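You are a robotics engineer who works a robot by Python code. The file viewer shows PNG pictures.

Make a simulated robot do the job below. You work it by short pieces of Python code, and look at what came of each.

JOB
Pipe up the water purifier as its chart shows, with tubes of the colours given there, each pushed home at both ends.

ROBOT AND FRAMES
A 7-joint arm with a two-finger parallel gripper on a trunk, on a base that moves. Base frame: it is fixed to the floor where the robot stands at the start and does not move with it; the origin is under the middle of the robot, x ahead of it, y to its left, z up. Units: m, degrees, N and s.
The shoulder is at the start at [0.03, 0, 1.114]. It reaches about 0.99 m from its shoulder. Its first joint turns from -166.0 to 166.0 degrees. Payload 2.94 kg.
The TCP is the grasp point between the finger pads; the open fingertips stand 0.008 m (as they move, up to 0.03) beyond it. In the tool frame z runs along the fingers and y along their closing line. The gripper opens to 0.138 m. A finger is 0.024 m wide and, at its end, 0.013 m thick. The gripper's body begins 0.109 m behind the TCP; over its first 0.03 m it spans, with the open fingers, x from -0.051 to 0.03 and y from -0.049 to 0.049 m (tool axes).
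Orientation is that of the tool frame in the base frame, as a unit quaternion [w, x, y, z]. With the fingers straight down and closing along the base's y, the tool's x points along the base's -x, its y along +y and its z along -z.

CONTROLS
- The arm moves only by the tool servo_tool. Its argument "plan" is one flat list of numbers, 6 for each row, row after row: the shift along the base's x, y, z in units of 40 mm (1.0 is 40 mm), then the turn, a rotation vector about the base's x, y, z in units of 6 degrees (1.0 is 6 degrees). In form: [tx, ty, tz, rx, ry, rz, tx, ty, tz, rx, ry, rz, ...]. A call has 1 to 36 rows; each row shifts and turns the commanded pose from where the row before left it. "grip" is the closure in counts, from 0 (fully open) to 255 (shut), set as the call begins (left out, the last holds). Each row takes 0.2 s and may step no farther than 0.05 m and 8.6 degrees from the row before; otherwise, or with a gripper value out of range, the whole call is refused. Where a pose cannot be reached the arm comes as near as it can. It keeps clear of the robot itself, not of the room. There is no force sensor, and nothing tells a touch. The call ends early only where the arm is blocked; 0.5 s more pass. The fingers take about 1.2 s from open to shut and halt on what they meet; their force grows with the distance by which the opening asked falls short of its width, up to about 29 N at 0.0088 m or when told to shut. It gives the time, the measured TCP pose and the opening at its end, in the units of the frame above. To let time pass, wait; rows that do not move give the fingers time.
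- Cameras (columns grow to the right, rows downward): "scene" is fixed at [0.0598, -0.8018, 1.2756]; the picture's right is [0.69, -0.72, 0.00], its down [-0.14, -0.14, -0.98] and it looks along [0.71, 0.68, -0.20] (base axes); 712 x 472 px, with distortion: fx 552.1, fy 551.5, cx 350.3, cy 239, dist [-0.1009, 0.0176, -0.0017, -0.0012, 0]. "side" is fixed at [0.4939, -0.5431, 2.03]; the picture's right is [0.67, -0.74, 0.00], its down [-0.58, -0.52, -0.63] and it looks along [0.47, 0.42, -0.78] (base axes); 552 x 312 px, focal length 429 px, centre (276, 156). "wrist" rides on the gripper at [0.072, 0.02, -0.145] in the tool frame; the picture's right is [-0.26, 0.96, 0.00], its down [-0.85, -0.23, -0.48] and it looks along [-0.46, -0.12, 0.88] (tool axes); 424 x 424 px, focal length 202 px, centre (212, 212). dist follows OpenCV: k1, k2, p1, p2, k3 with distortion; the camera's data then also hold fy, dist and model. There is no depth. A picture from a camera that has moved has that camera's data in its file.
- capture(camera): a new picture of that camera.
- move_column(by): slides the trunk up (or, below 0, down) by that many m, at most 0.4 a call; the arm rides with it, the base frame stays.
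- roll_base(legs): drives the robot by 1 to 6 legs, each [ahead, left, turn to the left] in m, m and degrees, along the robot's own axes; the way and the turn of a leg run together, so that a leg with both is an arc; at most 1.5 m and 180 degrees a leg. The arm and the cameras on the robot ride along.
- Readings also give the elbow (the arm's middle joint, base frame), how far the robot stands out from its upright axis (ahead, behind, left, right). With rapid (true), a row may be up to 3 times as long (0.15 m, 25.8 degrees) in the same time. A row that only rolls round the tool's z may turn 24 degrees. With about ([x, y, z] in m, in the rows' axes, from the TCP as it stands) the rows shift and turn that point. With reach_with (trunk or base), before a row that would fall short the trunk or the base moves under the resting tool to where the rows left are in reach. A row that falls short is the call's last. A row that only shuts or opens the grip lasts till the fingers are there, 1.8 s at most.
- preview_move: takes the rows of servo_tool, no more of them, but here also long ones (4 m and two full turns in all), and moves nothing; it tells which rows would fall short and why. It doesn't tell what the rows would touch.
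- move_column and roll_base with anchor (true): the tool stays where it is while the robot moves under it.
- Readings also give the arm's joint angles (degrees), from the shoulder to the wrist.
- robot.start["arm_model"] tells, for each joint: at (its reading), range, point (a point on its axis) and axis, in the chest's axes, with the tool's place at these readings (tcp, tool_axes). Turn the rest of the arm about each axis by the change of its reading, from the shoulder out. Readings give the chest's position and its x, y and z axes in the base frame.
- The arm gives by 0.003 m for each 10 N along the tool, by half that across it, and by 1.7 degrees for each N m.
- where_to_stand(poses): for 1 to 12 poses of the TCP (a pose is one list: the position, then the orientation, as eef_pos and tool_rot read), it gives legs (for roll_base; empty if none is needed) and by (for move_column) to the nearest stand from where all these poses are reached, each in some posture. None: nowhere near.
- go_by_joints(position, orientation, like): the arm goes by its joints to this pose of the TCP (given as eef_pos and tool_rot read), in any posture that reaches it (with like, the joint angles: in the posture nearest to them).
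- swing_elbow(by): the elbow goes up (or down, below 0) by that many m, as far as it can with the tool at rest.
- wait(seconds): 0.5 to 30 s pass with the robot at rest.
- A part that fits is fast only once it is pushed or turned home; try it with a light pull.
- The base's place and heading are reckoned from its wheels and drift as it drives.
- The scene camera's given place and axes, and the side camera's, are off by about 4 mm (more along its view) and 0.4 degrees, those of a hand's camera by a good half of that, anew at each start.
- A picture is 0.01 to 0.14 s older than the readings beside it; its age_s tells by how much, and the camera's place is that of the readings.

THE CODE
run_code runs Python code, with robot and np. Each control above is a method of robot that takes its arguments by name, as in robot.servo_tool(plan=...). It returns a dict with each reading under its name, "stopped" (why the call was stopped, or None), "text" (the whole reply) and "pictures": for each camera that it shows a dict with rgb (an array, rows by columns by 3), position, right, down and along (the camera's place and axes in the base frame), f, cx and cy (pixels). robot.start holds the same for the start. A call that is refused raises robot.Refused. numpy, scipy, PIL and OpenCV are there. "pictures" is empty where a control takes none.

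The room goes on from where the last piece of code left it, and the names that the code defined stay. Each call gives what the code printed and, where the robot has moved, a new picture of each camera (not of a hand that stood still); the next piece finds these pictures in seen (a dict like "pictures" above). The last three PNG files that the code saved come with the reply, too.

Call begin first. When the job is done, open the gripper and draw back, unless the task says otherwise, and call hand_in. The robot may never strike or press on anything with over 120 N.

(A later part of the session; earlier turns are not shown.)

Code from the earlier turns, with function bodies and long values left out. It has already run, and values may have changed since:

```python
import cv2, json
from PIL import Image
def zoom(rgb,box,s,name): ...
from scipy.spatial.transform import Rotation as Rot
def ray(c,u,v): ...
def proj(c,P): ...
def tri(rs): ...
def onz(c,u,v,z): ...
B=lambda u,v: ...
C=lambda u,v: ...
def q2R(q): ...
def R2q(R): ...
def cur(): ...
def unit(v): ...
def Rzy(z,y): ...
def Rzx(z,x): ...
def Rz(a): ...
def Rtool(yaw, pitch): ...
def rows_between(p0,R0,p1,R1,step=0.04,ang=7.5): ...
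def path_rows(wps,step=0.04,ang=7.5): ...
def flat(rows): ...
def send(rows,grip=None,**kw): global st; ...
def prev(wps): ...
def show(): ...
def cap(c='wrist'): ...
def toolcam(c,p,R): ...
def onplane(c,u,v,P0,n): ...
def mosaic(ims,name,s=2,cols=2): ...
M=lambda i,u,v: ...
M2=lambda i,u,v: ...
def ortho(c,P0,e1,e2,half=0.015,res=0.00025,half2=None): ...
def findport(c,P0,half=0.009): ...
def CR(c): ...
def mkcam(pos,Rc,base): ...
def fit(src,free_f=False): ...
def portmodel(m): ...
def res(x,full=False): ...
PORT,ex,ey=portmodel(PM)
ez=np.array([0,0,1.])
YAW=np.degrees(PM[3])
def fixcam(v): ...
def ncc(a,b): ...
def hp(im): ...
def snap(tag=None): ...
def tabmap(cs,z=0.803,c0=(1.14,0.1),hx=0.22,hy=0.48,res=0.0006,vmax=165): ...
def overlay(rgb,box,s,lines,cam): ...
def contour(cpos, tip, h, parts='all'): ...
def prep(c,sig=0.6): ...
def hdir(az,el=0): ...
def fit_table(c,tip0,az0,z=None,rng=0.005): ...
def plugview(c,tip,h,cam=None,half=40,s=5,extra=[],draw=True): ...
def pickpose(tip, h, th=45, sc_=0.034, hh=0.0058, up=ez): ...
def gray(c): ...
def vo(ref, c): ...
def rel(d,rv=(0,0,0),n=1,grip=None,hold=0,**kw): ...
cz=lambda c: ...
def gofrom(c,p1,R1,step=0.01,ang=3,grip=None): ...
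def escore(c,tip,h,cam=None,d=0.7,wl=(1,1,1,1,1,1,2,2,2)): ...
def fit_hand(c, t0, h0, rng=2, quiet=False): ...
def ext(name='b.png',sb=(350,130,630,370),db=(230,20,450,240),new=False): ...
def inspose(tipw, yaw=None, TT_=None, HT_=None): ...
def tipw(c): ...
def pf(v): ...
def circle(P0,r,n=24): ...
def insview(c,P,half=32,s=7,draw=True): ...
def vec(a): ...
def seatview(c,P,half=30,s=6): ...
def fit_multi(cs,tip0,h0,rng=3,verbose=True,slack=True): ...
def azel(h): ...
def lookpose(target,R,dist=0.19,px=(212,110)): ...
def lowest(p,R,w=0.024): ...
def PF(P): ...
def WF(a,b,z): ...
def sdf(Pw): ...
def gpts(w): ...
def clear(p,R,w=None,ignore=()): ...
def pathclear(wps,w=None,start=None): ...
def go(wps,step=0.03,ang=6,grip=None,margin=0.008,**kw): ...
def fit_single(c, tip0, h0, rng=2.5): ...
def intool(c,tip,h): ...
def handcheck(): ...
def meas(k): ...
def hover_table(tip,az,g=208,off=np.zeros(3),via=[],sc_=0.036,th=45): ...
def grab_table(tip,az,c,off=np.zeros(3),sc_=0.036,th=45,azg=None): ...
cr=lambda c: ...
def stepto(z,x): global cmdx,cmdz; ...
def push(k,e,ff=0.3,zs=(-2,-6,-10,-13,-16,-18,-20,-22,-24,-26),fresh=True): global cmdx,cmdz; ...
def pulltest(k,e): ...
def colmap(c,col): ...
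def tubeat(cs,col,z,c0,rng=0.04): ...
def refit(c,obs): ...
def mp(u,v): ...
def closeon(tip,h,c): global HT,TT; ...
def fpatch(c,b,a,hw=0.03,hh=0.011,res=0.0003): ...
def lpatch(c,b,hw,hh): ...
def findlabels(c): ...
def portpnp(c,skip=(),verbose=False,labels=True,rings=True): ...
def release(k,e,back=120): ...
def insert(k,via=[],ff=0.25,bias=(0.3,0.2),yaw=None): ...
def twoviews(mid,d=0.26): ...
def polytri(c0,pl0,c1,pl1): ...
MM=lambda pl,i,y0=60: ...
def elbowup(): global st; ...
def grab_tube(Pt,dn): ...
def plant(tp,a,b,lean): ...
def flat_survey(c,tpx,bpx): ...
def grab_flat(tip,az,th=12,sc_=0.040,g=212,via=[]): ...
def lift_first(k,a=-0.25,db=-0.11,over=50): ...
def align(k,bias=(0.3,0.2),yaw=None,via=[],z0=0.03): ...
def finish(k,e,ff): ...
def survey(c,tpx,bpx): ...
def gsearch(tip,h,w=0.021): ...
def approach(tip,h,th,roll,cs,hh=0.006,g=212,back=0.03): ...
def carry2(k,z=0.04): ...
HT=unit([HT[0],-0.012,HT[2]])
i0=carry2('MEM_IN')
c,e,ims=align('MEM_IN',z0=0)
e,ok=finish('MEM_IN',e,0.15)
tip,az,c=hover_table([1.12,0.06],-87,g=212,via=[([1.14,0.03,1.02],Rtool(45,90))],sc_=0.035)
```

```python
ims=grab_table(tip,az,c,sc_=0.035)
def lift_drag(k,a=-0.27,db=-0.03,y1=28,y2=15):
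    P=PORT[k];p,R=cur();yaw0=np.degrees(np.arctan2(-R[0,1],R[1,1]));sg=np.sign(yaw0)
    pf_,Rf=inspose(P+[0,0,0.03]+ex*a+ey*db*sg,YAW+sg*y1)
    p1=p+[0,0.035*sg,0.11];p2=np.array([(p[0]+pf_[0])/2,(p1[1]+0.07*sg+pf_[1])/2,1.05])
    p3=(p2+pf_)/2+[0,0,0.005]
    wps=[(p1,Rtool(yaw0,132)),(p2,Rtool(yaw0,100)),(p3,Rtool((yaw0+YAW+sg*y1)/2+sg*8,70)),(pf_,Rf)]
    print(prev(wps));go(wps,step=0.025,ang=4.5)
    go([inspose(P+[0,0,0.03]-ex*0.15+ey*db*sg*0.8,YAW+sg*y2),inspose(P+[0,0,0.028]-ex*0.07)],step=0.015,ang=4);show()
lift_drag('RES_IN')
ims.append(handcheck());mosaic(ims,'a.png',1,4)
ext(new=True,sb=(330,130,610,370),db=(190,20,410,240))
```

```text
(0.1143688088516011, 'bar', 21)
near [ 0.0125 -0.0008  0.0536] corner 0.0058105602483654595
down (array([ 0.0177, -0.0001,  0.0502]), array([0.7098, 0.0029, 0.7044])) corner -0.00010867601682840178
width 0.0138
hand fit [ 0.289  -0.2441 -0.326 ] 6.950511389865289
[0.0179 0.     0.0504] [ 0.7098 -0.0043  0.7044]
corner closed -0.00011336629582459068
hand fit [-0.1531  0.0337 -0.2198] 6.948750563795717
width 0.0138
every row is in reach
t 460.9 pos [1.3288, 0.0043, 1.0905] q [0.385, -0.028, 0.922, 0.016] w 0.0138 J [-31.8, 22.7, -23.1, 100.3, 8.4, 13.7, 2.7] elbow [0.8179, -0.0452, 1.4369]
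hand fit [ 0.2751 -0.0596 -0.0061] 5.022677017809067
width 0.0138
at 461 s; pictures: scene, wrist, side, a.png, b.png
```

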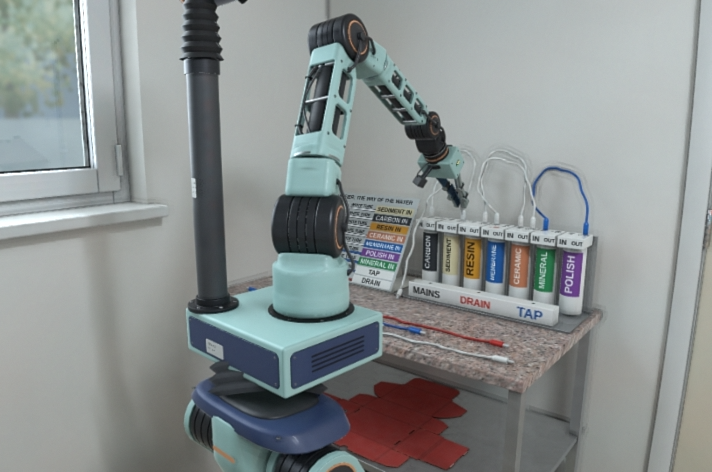

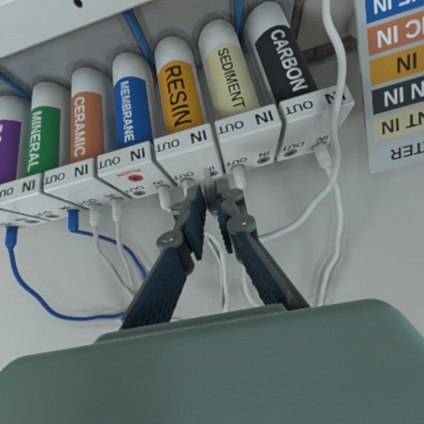

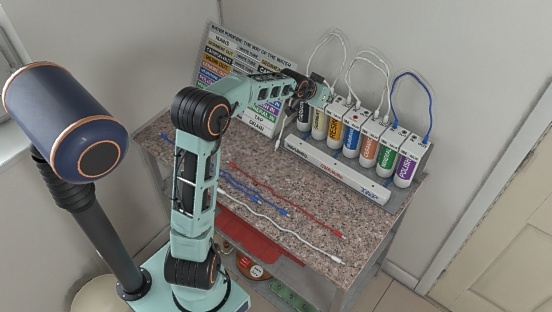

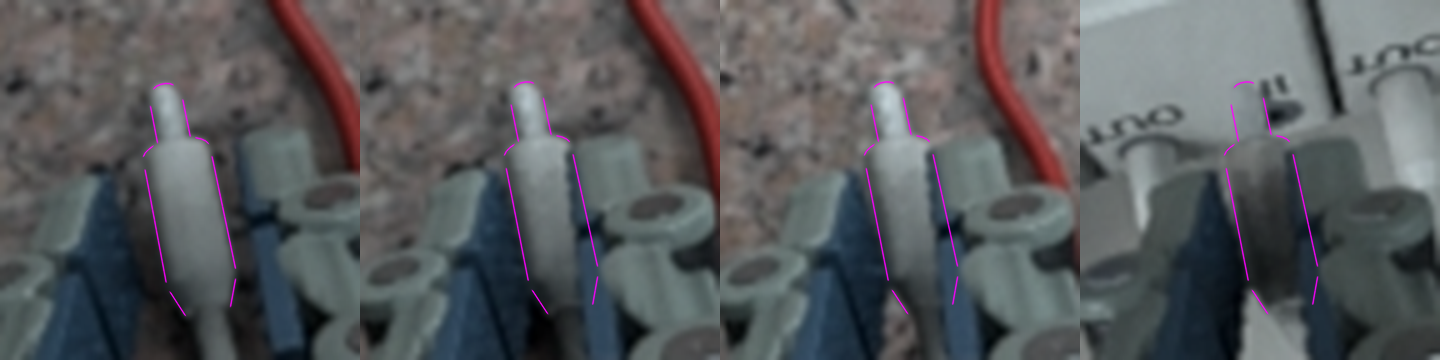

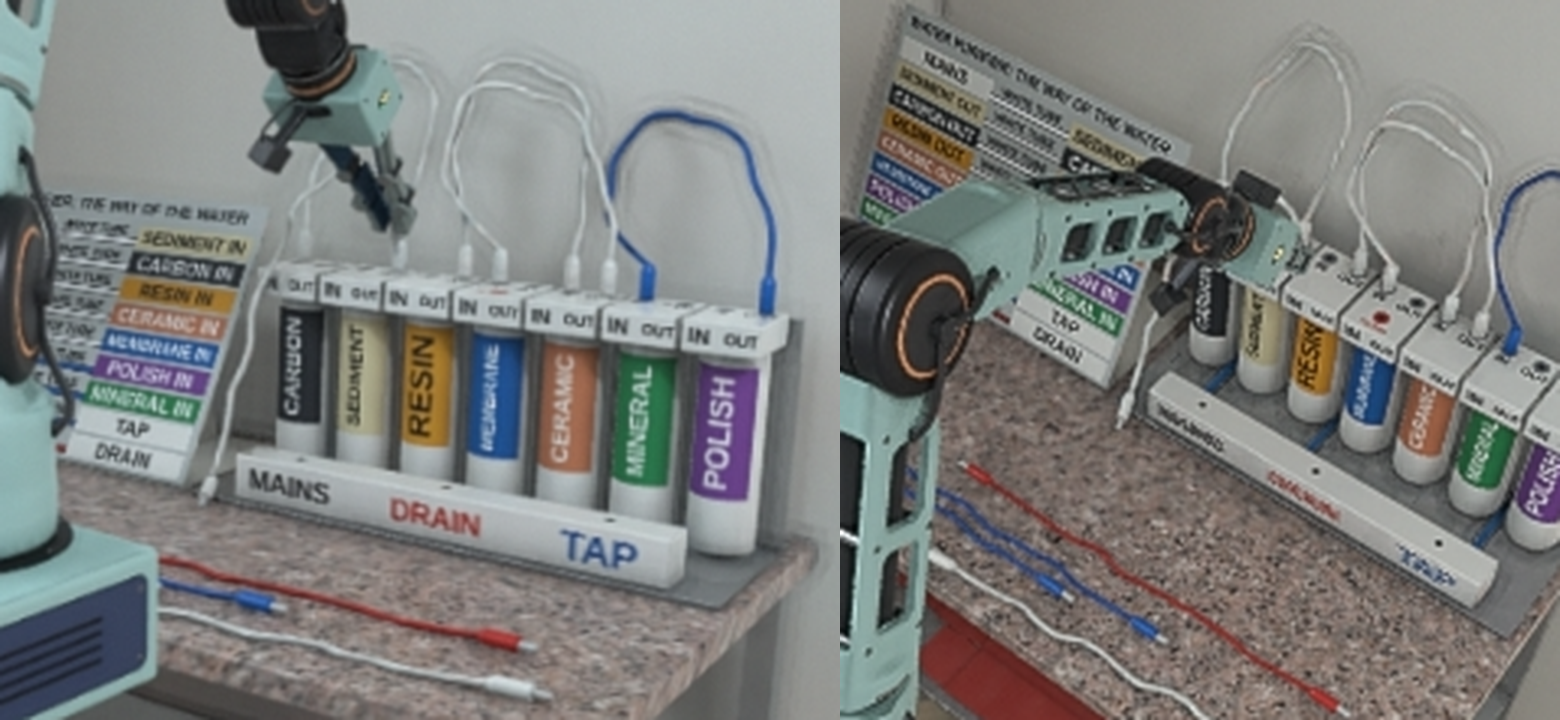

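```python
P=PORT['RES_IN']
c,e,ims=align('RES_IN',via=[inspose(P+[0,0,0.014]-ex*0.04)],z0=0)
mosaic(ims,'b.png',0.8,3)
e,ok=finish('RES_IN',e,0.25)
if ok:
    go([([1.17,0.0,1.02],Rtool(YAW,55))])
    w_=lookpose(WF(-0.175,0.24,0.81),Rtool(YAW,70),0.28,(212,140));print(w_[0]);go([([1.16,w_[0][1],0.96],w_[1]),w_]);cs=[snap()];show()
    Image.fromarray(cs[0]['rgb'][30:280,90:340]).resize((750,750),Image.LANCZOS).save('c.png')
```

```text
hover [-0.6952 -0.0683 12.6147] [ 0.002   0.0011 -1.    ]
near [ 0.2571 -0.2196  4.1526]
cmd -2 0.0 [ 0.6 -0.1 -1.7] [0.002 0.002] | cmd -6 0.0 [ 0.5  0.2 -3.7] [0.004 0.004] | cmd -10 -1.0 [ 0.5  0.3 -7.5] [ 0.005 -0.   ] | cmd -13 -0.8 [ 0.5  0.2 -8.1] [0.012 0.002] | cmd -16 -1.3 [ 0.5  0.2 -8.9] [0.015 0.002] | cmd -18 -1.7 [ 0.5  0.2 -9.4] [0.018 0.002] | cmd -20 -2.0 [  0.5   0.2 -10. ] [0.022 0.003] | cmd -22 -2.4 [ -0.1   0.2 -13.5] [0.02  0.002] | cmd -24 -2.0 [ -0.1   0.2 -14. ] [0.018 0.002] | 
pull: cmd -10.0 [ -0.4   0.2 -14.2]
OK
[1.2189 0.1401 0.9452]
t 478.8 pos [1.218, 0.138, 0.9464] q [0.173, -0.029, 0.985, 0.007] w 0.022 J [-48.8, 36.3, -27.1, 95.5, 13.6, 33.5, 15.0] elbow [0.8382, 0.0486, 1.387]
at 479 s; pictures: scene, wrist, side, b.png, a.png, c.png
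```

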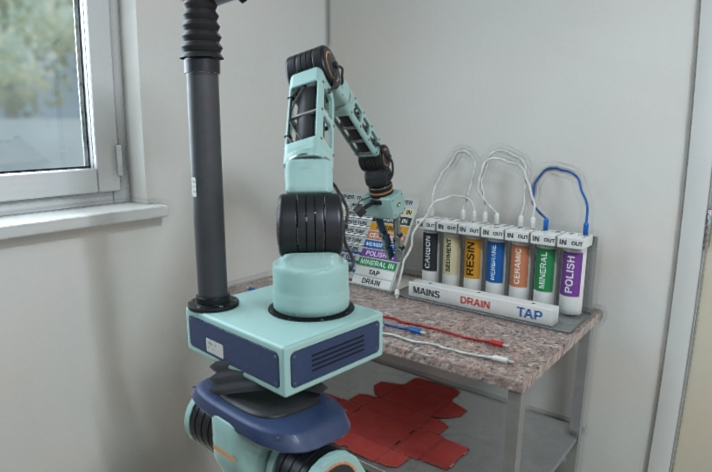

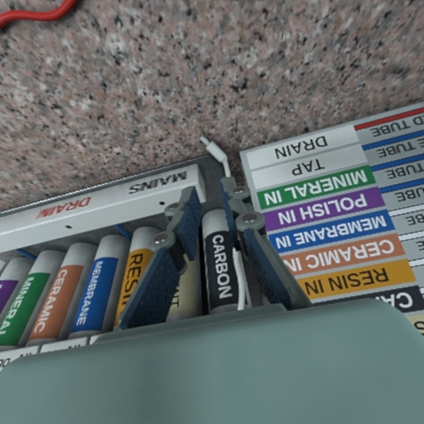

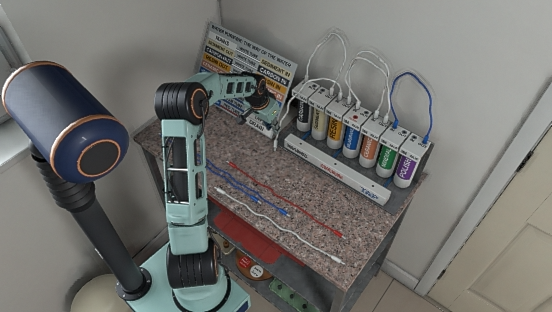

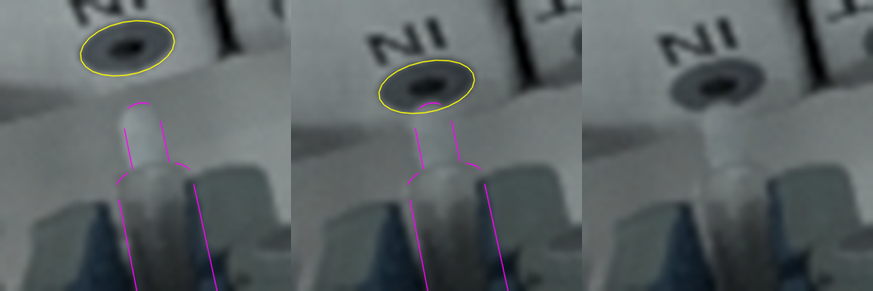

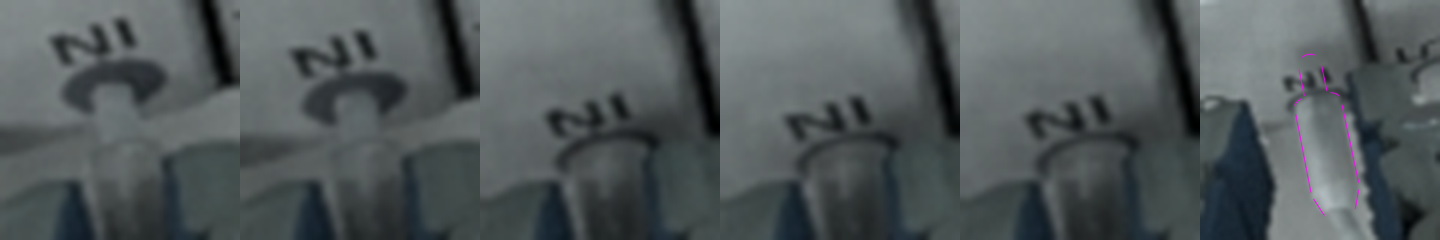

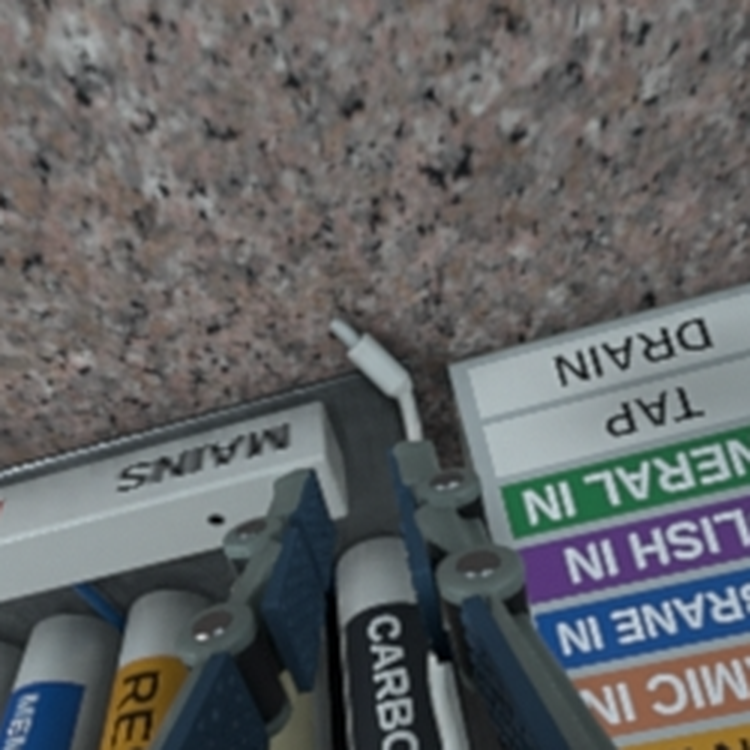

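```python
cs,tip,h=survey(cs[0],(90+333/3-.5,30+324/3-.5),(90+405/3-.5,30+393/3-.5))
gsearch(tip,h)
```

```text
multi [1.2326 0.1358 0.802 ] [-0.7687 -0.5728 -0.2846] az -143.3 el -16.5 [np.float64(9.54), np.float64(8.44), np.float64(8.72)]
[[-0.1802  0.2251  0.802 ]]
(8, 10, np.float64(0.0403), np.float64(2.6), np.float64(0.8))
(10, 10, np.float64(0.0401), np.float64(2.5), np.float64(1.6))
(12, 10, np.float64(0.04), np.float64(2.5), np.float64(2.3))
(15, 10, np.float64(0.0397), np.float64(2.5), np.float64(3.5))
(20, 10, np.float64(0.0391), np.float64(2.5), np.float64(4.0))
(25, 10, np.float64(0.0383), np.float64(2.7), np.float64(3.8))
(30, 5, np.float64(0.0373), np.float64(3.9), np.float64(5.4))
(35, 5, np.float64(0.0362), np.float64(3.9), np.float64(5.1))
(45, 35, 0.0345, np.float64(-3.1), np.float64(-5.3))
at 484 s; pictures: scene, wrist, side, a.png
```

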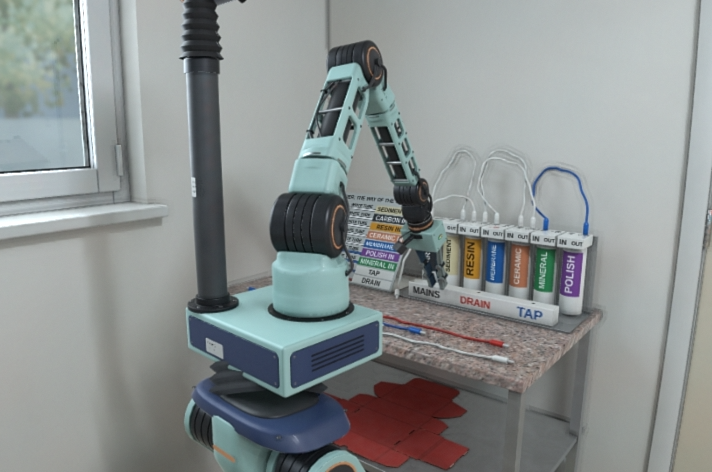

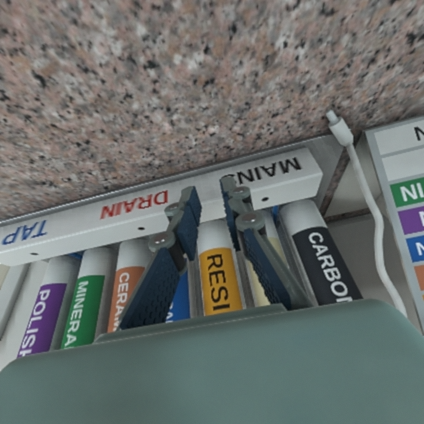

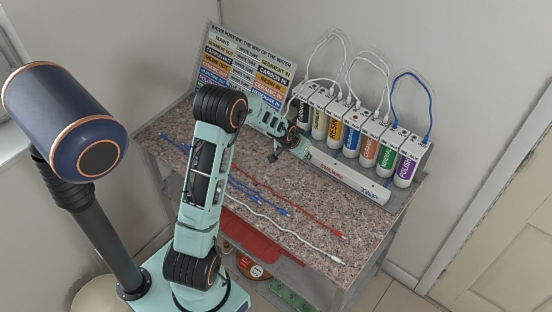

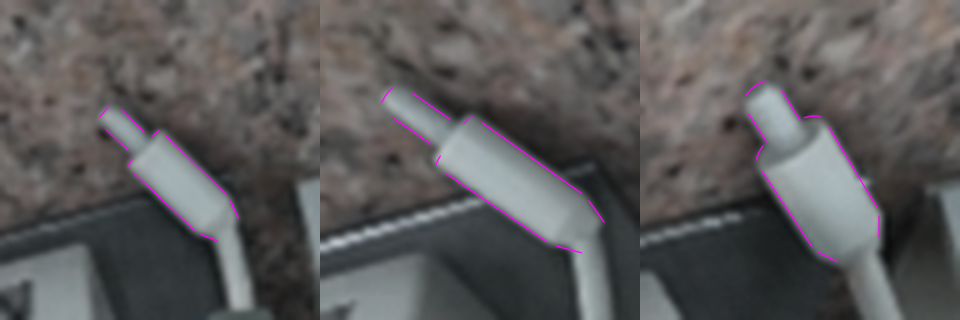

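```python
th,roll=22,7
pp,Rp=pickpose(tip,h,th,0.0393,0.0055,Rot.from_rotvec(h*np.radians(roll)).apply(unit(ez-h*h[2])));g=gpts(0.022);d=sdf(pp+g[:,:3]@Rp.T)
print({k:round((v-g[:,3]).min()*1e3,1) for k,v in d.items()})
tip,h,c,ims=approach(tip,h,th,roll,cs,hh=0.0055)
t1,h1=intool(c,tip,h)
if abs(t1[1])<0.002 and abs(h1[1])<0.04:
    ims.append(closeon(tip,h,c));rel([0,0,0.025]-0.012*ex,n=4);ims.append(handcheck())
mosaic(ims,'a.png',1,4)
```

```text
{'table': np.float64(5.7), 'plate': np.float64(3.6), 'bar': np.float64(2.5), 'heads': np.float64(20.9), 'wall': np.float64(174.0), 'lwall': np.float64(350.3), 'chart': np.float64(19.3)}
multi [1.2325 0.1359 0.8017] [-0.7661 -0.5714 -0.2943] az -143.3 el -17.1 [np.float64(9.52), np.float64(8.59), np.float64(8.46), np.float64(8.86)]
(0.0020508042728058767, 'bar', 21)
single [ 0.7718 -0.1569 -0.1025] 9.05
single [-1.131   0.1478 -0.063 ] 9.1
in tool [0.0256 0.0007 0.0405] [0.9279 0.0029 0.3729] want [0.0265 0.     0.0396] [0.9272 0.     0.3746]
width 0.0124
hand fit [ 0.4686 -1.1712 -0.2962] 8.176077221057547
[ 0.0261 -0.0009  0.0406] [ 0.9277 -0.02    0.3728]
hand fit [ 0.0842 -0.0393 -0.1777] 7.39586807455722
width 0.0124
at 493 s; pictures: scene, wrist, side, a.png
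```

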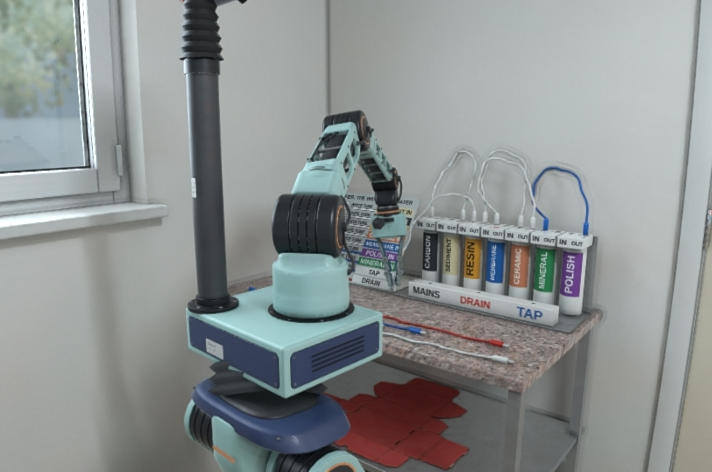

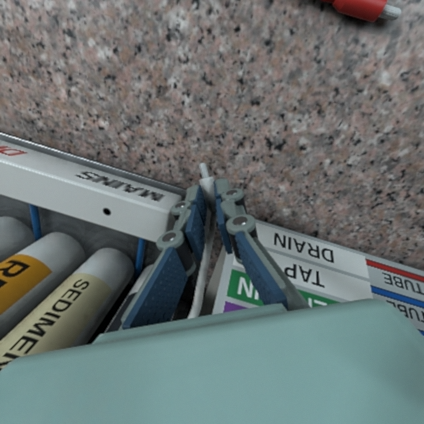

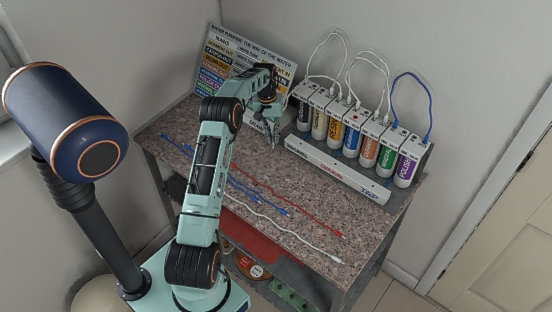

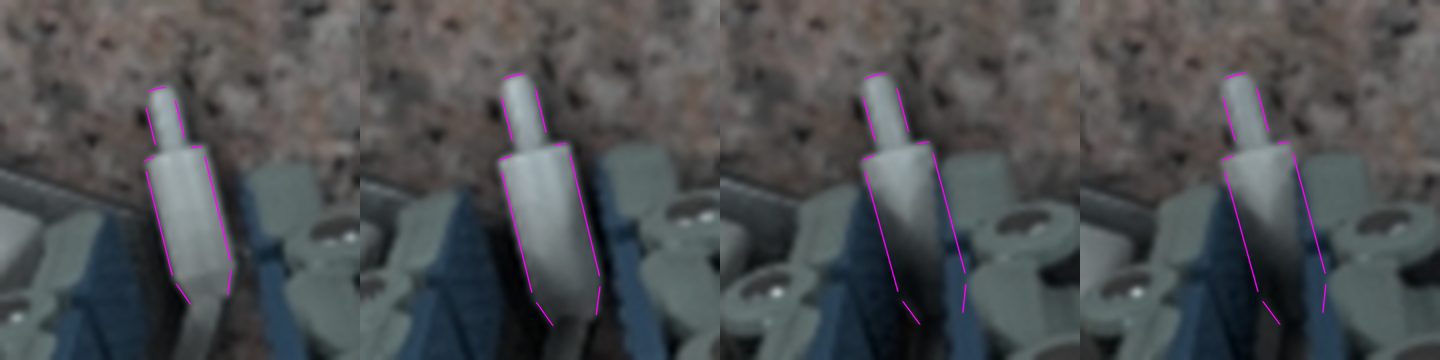

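```python
HT=unit([HT[0],-0.012,HT[2]])
i0=carry2('CAR_OUT')
c,e,ims=align('CAR_OUT',z0=0)
mosaic([cv2.resize(i0,(364,364))]+ims,'a.png',1,4)
```

```text
every row is in reach (0.020912690817739648, 'bar', 4) (0.0022500498208257724, 'heads', 17)
t 499.1 pos [1.3552, 0.1093, 1.0729] q [0.559, -0.021, 0.829, 0.022] w 0.0124 J [-67.9, 46.4, -57.5, 104.9, -3.2, -17.1, 44.5] elbow [0.7983, 0.1248, 1.3465]
hand fit [-0.2938  0.2094 -0.17  ] 4.928719152715537
width 0.0124
hover [ 0.7428  0.7055 12.5635] [ 0.0002  0.0003 -1.    ]
near [1.2737 0.5842 4.8855]
near [0.3903 0.1548 4.1102]
at 502 s; pictures: scene, wrist, side, a.png
```

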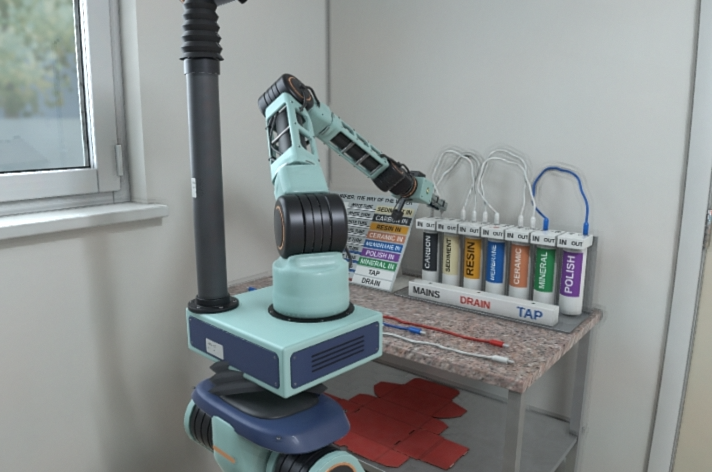

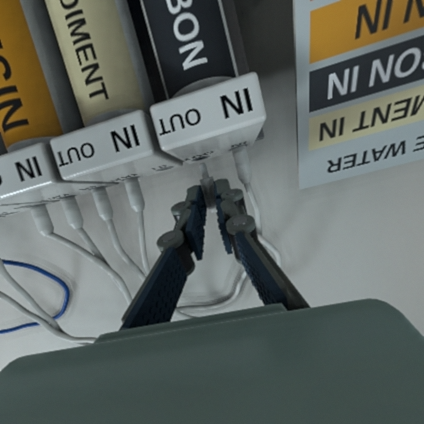

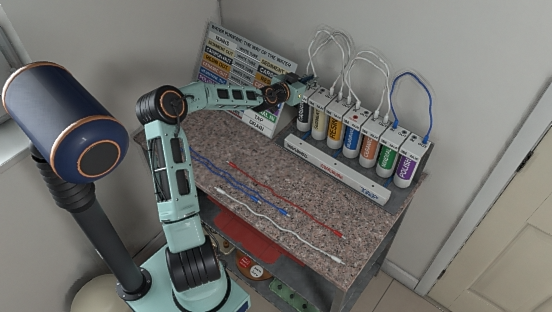

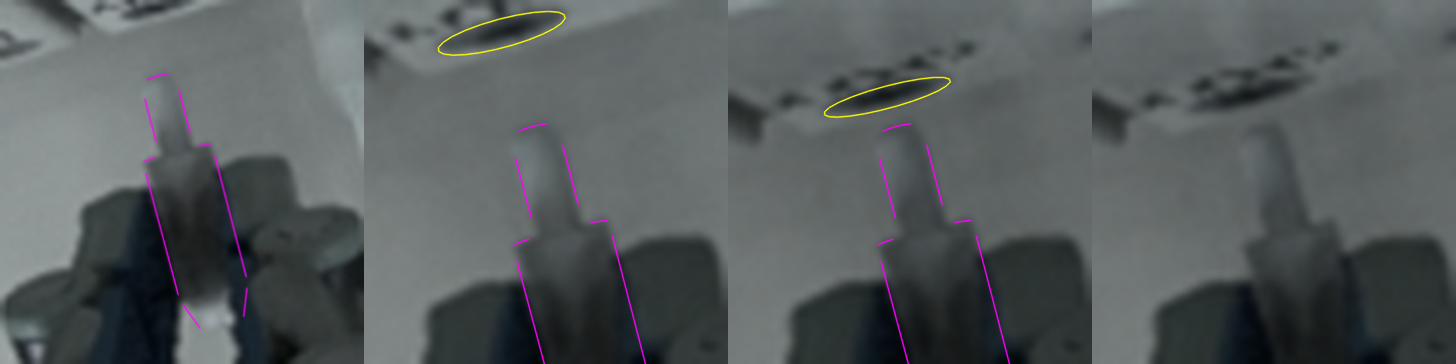

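```python
e,ok=finish('CAR_OUT',e,0.15)
if ok:
    go([([1.17,0.05,1.06],Rtool(YAW,60))]);elbowup()
    tip,az,c=hover_table([1.054,-0.092],-87,g=210,via=[([1.09,-0.03,1.0],Rtool(50,95))],sc_=0.035);show()
    Image.fromarray(plugview(c,tip,hdir(az),half=36)).save('b.png')
```

```text
cmd -2 0.0 [ 0.3  0.2 -1.9] [0.002 0.   ] | cmd -6 0.0 [ 0.5 -0.1 -3.9] [0.005 0.   ] | cmd -10 -0.5 [ 0.6 -0.1 -7.8] [0.007 0.   ] | cmd -13 -0.4 [ 0.5 -0.  -8.5] [0.013 0.001] | cmd -16 -0.7 [ 0.5 -0.  -9.4] [0.018 0.003] | cmd -18 -0.9 [ 0.7 -0.2 -9.9] [0.018 0.003] | cmd -20 -1.1 [  0.6  -0.1 -13.3] [0.018 0.002] | cmd -22 -0.9 [  0.6  -0.1 -14.3] [0.019 0.003] | 
pull: cmd -10.3 [  0.5  -0.2 -14.5]
OK
table fit [ 1.0547 -0.0899  0.806 ] -87.00797063208765 6.839717608064976
t 520.5 pos [1.052, -0.0436, 0.8501] q [0.264, 0.668, -0.638, 0.276] w 0.0239 J [-50.4, 46.4, -17.9, 109.9, -29.8, 55.2, -34.4] elbow [0.8607, 0.095, 1.3412]
at 521 s; pictures: scene, wrist, side, a.png, b.png
```

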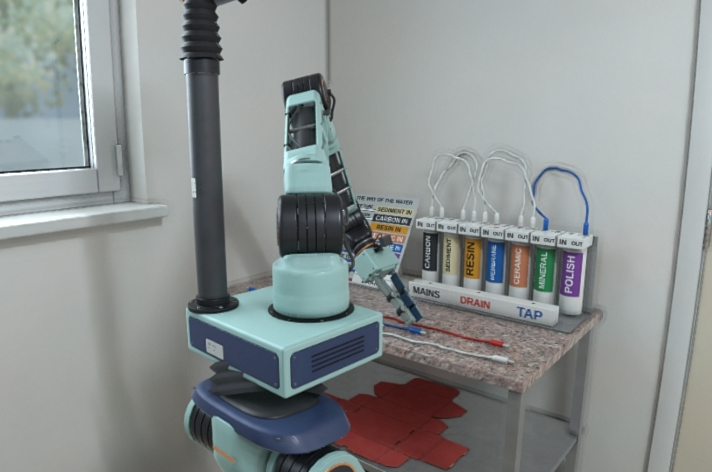

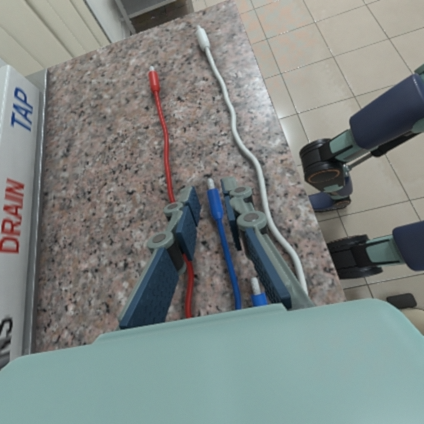

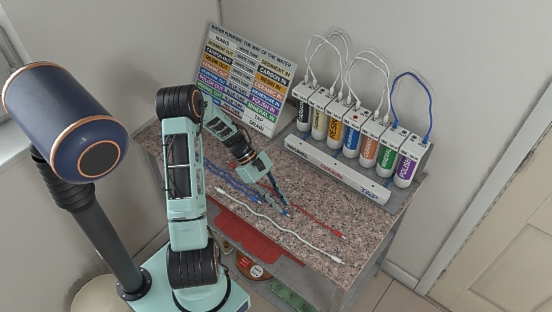

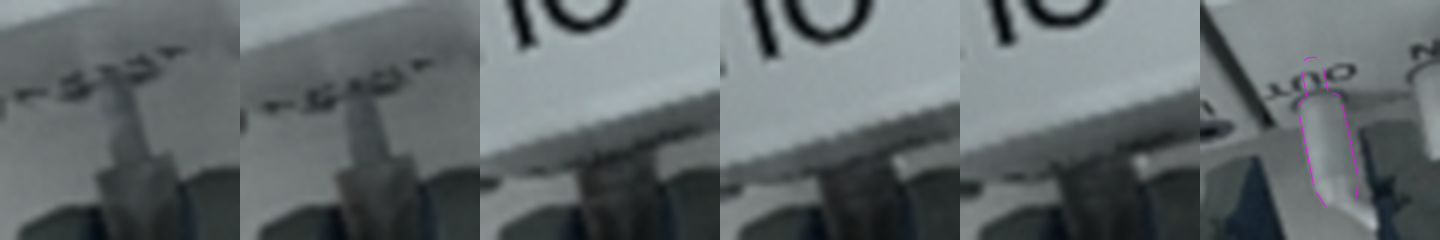

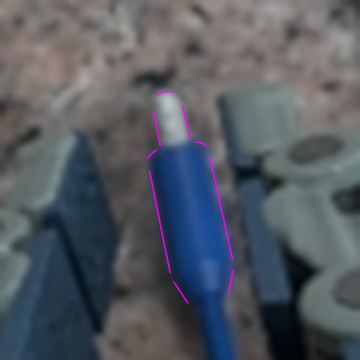

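```python
ims=grab_table(tip,az,c,sc_=0.035)
def lift_high(pf_,Rf):
    p,R=cur();yaw0=np.degrees(np.arctan2(-R[0,1],R[1,1]));sg=np.sign(yaw0);yf=np.degrees(np.arctan2(-Rf[0,1],Rf[1,1]))
    p1=p+[0.005,0.04*sg,0.11];p2=np.array([p[0]+0.01,p1[1]+0.1*sg,1.08]);p3=np.array([p[0]+0.02,p2[1]+0.03*sg,1.17])
    wps=[(p1,Rtool(yaw0,132)),(p2,Rtool(yaw0,100)),(p3,Rtool((yaw0+yf)/2,68)),(pf_,Rf)]
    print(prev(wps));go(wps,step=0.02,ang=4.5);show()
lift_high(*inspose(WF(-0.30,-0.05,1.14),YAW+30))
rel([0,0,0],hold=5)
ims.append(handcheck());mosaic(ims,'a.png',1,4)
ext(new=True,sb=(370,130,620,370),db=(230,40,430,240))
```

```text
(0.1721655056835968, 'bar', 26)
near [ 0.0122 -0.0009  0.0552] corner 0.007274822509335088
down (array([0.017 , 0.0005, 0.0502]), array([0.7084, 0.0046, 0.7058])) corner 0.0003554712454721942
width 0.0135
hand fit [ 0.205   0.0657 -0.3012] 7.890719065425112
[0.0172 0.0004 0.0504] [0.7084 0.0022 0.7058]
corner closed 0.0002943558684803671
hand fit [-0.4648  0.1917  0.0315] 7.54415546145202
width 0.0135
every row is in reach
t 533.0 pos [1.1102, -0.1579, 1.1875] q [0.366, -0.264, 0.886, 0.108] w 0.0135 J [-27.2, -14.2, -46.3, 120.4, 35.3, 46.4, -73.8] elbow [0.6236, -0.1697, 1.4682]
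hand fit [ 1.6876  0.2513 -0.1388] 6.835898542658246
width 0.0135
at 536 s; pictures: scene, wrist, side, a.png, b.png
```

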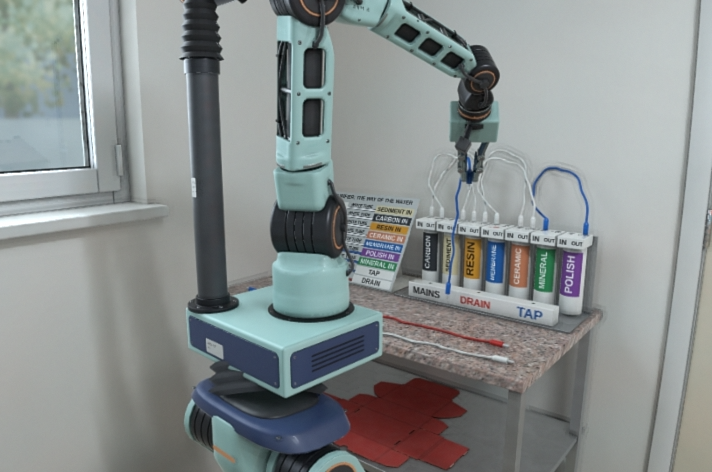

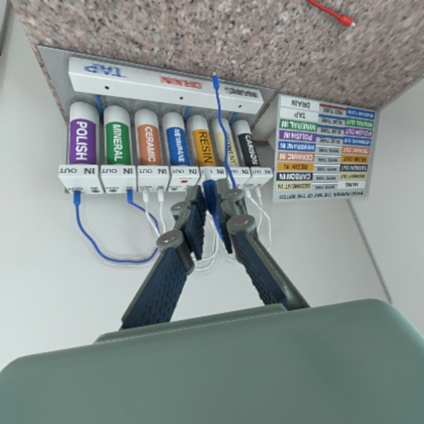

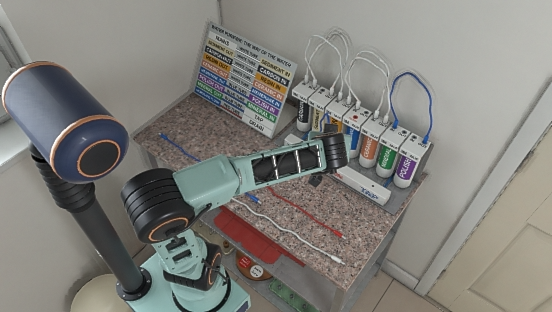

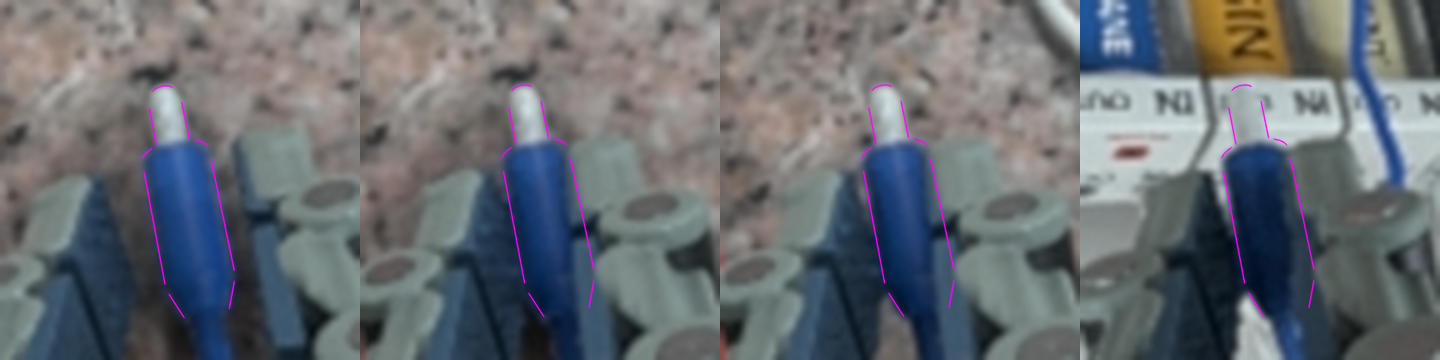

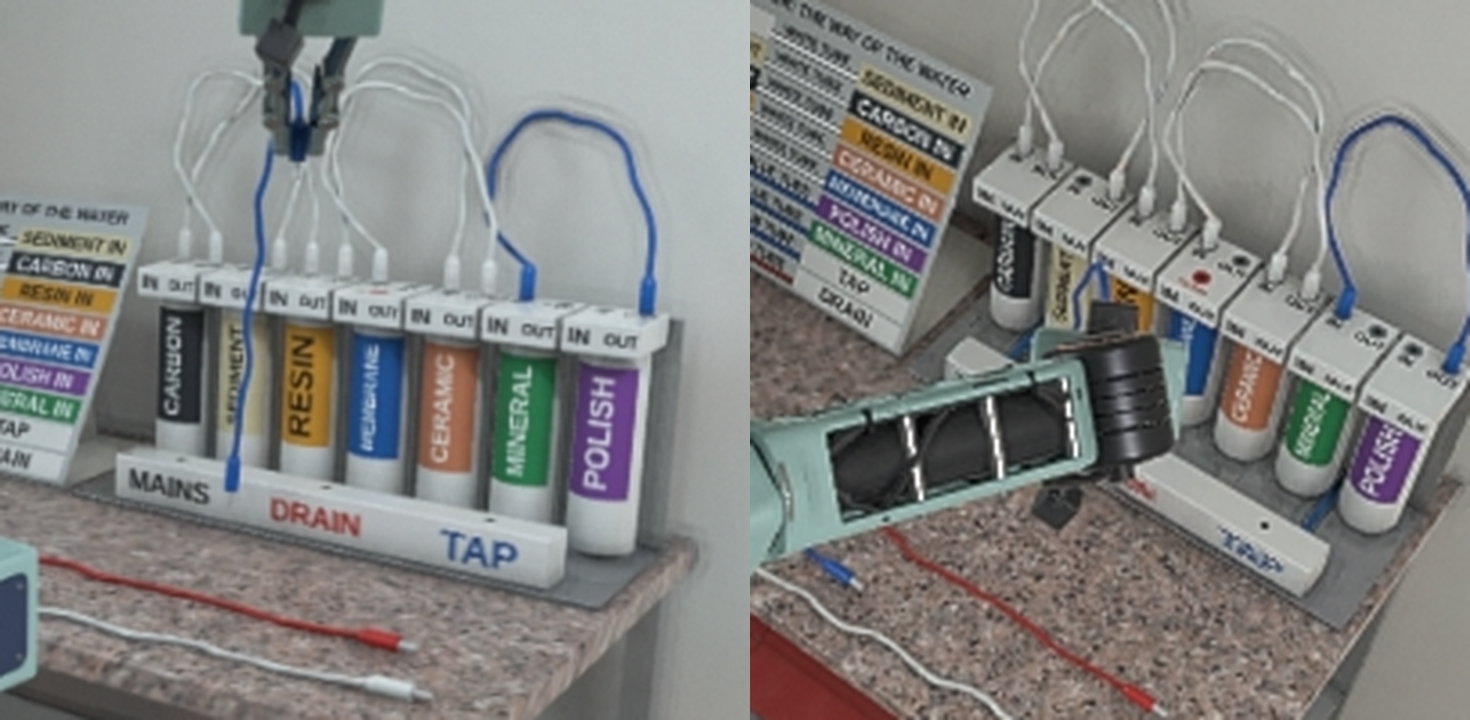

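```python
P=PORT['POL_IN']
wps=[inspose(WF(-0.31,-0.10,1.14),YAW+55),inspose(WF(-0.31,-0.10,1.05),YAW+55),inspose(WF(-0.27,-0.22,1.045),YAW+50),inspose(WF(-0.15,-0.22,1.045),YAW+30),inspose(P+[0,0,0.028]-ex*0.07)]
print(prev(wps));go(wps,step=0.015,ang=4);show()
Image.fromarray(handcheck()).save('a.png')
ext(new=True,sb=(370,130,620,370),db=(230,40,430,240))
```

```text
every row is in reach
t 546.4 pos [1.344, -0.276, 1.0897] q [0.382, -0.026, 0.924, 0.011] w 0.0135 J [-24.0, 42.2, -64.8, 93.0, 86.7, 50.4, -76.6] elbow [0.9126, -0.0453, 1.3707]
hand fit [-0.6577  0.0335 -0.1632] 7.9454153711346125
width 0.0135
at 546 s; pictures: scene, wrist, side, a.png, b.png
```

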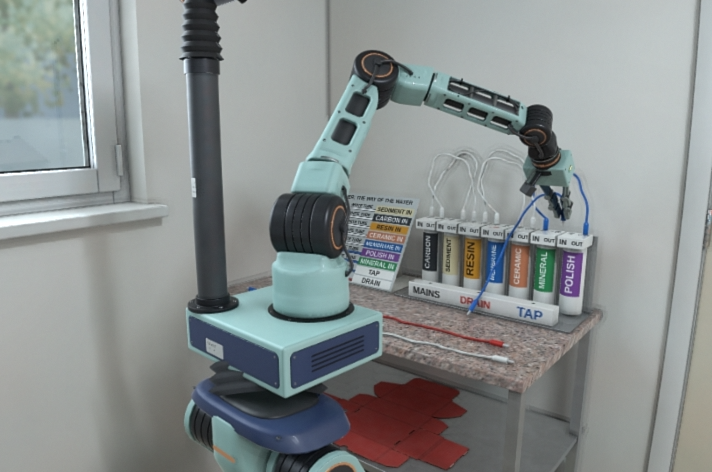

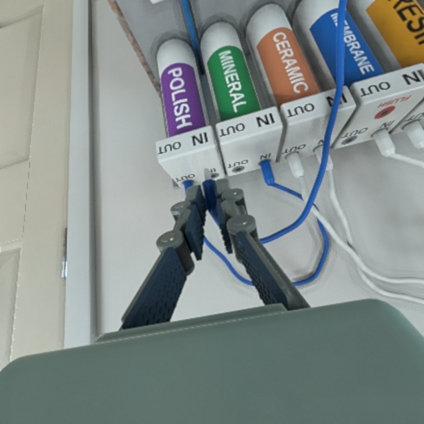

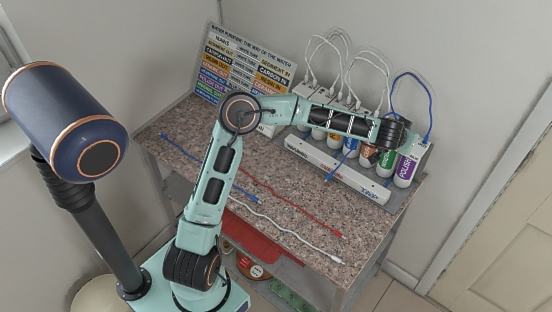

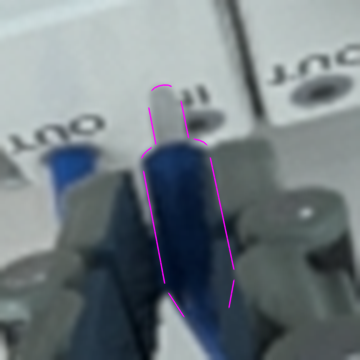

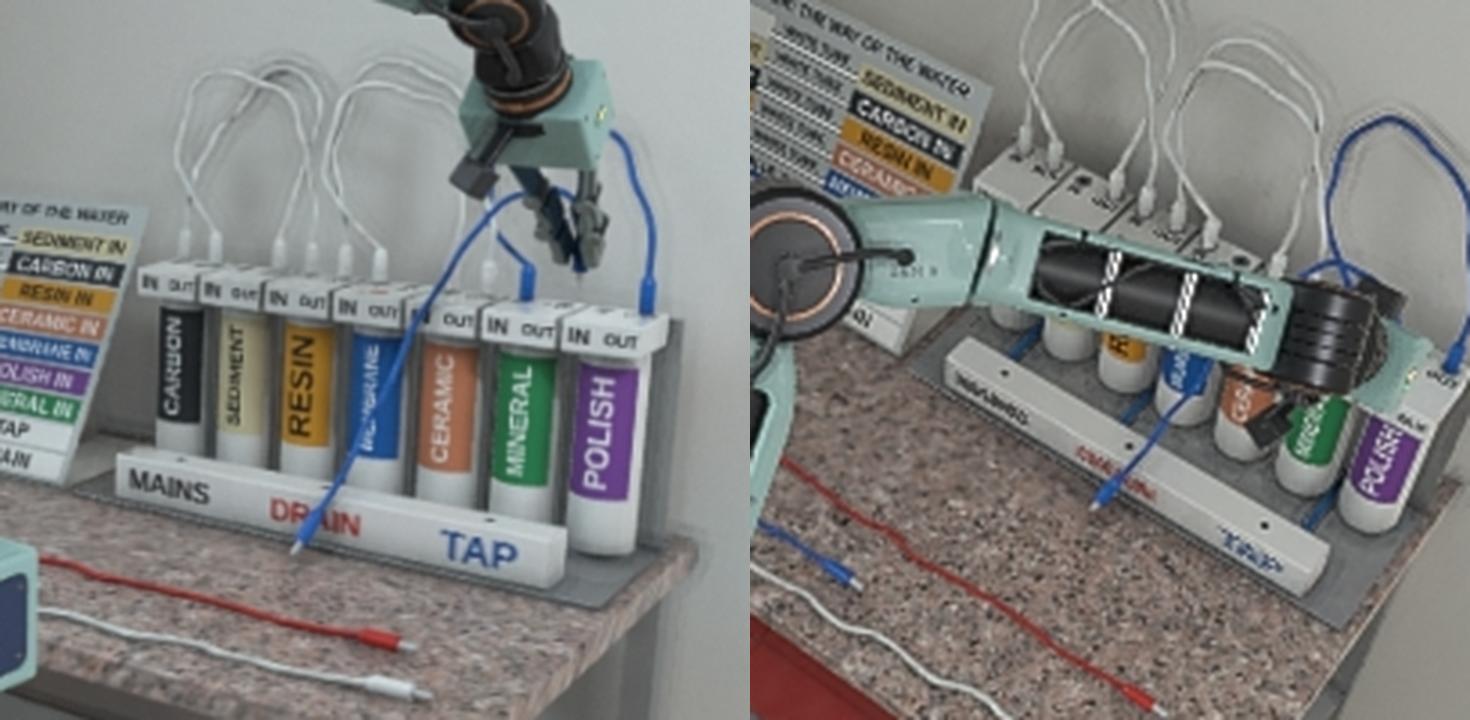

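```python
elbowup();show()
c,e,ims=align('POL_IN',via=[inspose(P+[0,0,0.014]-ex*0.04)],z0=0)
mosaic(ims,'b.png',0.8,3)
e,ok=finish('POL_IN',e,0.25)
if ok:
    go([([1.17,-0.22,1.02],Rtool(YAW,55))])
    w_=lookpose(WF(-0.18,0.0,0.81),Rtool(YAW,70),0.28,(212,140));print(w_[0]);go([([1.16,w_[0][1],0.96],w_[1]),w_]);cs=[snap()];show()
    Image.fromarray(cs[0]['rgb'][30:280,90:340]).resize((750,750),Image.LANCZOS).save('c.png')
```

```text
t 547.9 pos [1.344, -0.2763, 1.0896] q [0.382, -0.028, 0.924, 0.012] w 0.0135 J [-2.4, 28.7, -29.0, 92.9, 63.8, 32.4, -69.6] elbow [0.8686, -0.1276, 1.4163]
hover [-0.3497  0.7499 12.9247] [ 0.0071  0.0027 -1.    ]
near [ 0.8563 -0.0887  5.1933]
cmd -2 0.0 [ 1.1  0.6 -2.9] [ 0.    -0.005] | cmd -6 0.0 [ 1.   0.4 -4.5] [ 0.004 -0.005] | cmd -10 -0.8 [ 0.9  0.3 -8. ] [ 0.007 -0.005] | cmd -13 -0.6 [ 0.9  0.3 -8.7] [ 0.01  -0.005] | cmd -16 -1.2 [ 0.8  0.4 -9.6] [ 0.017 -0.004] | cmd -18 -1.5 [  0.7   0.4 -10.2] [ 0.018 -0.003] | cmd -20 -1.8 [  0.1   0.2 -11.2] [ 0.015 -0.003] | cmd -22 -2.1 [  0.1   0.4 -14.7] [ 0.014 -0.002] | cmd -24 -1.7 [  0.1   0.4 -14.8] [ 0.015 -0.003] | 
pull: cmd -10.8 [ -0.1   0.3 -15. ]
OK
[ 1.2281 -0.0998  0.9452]
t 565.6 pos [1.2276, -0.1, 0.943] q [0.172, -0.027, 0.985, 0.005] w 0.0221 J [-26.7, 30.3, -31.3, 107.4, 33.2, 29.9, -28.6] elbow [0.8626, -0.04, 1.4129]
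at 566 s; pictures: scene, wrist, side, b.png, a.png, c.png
```

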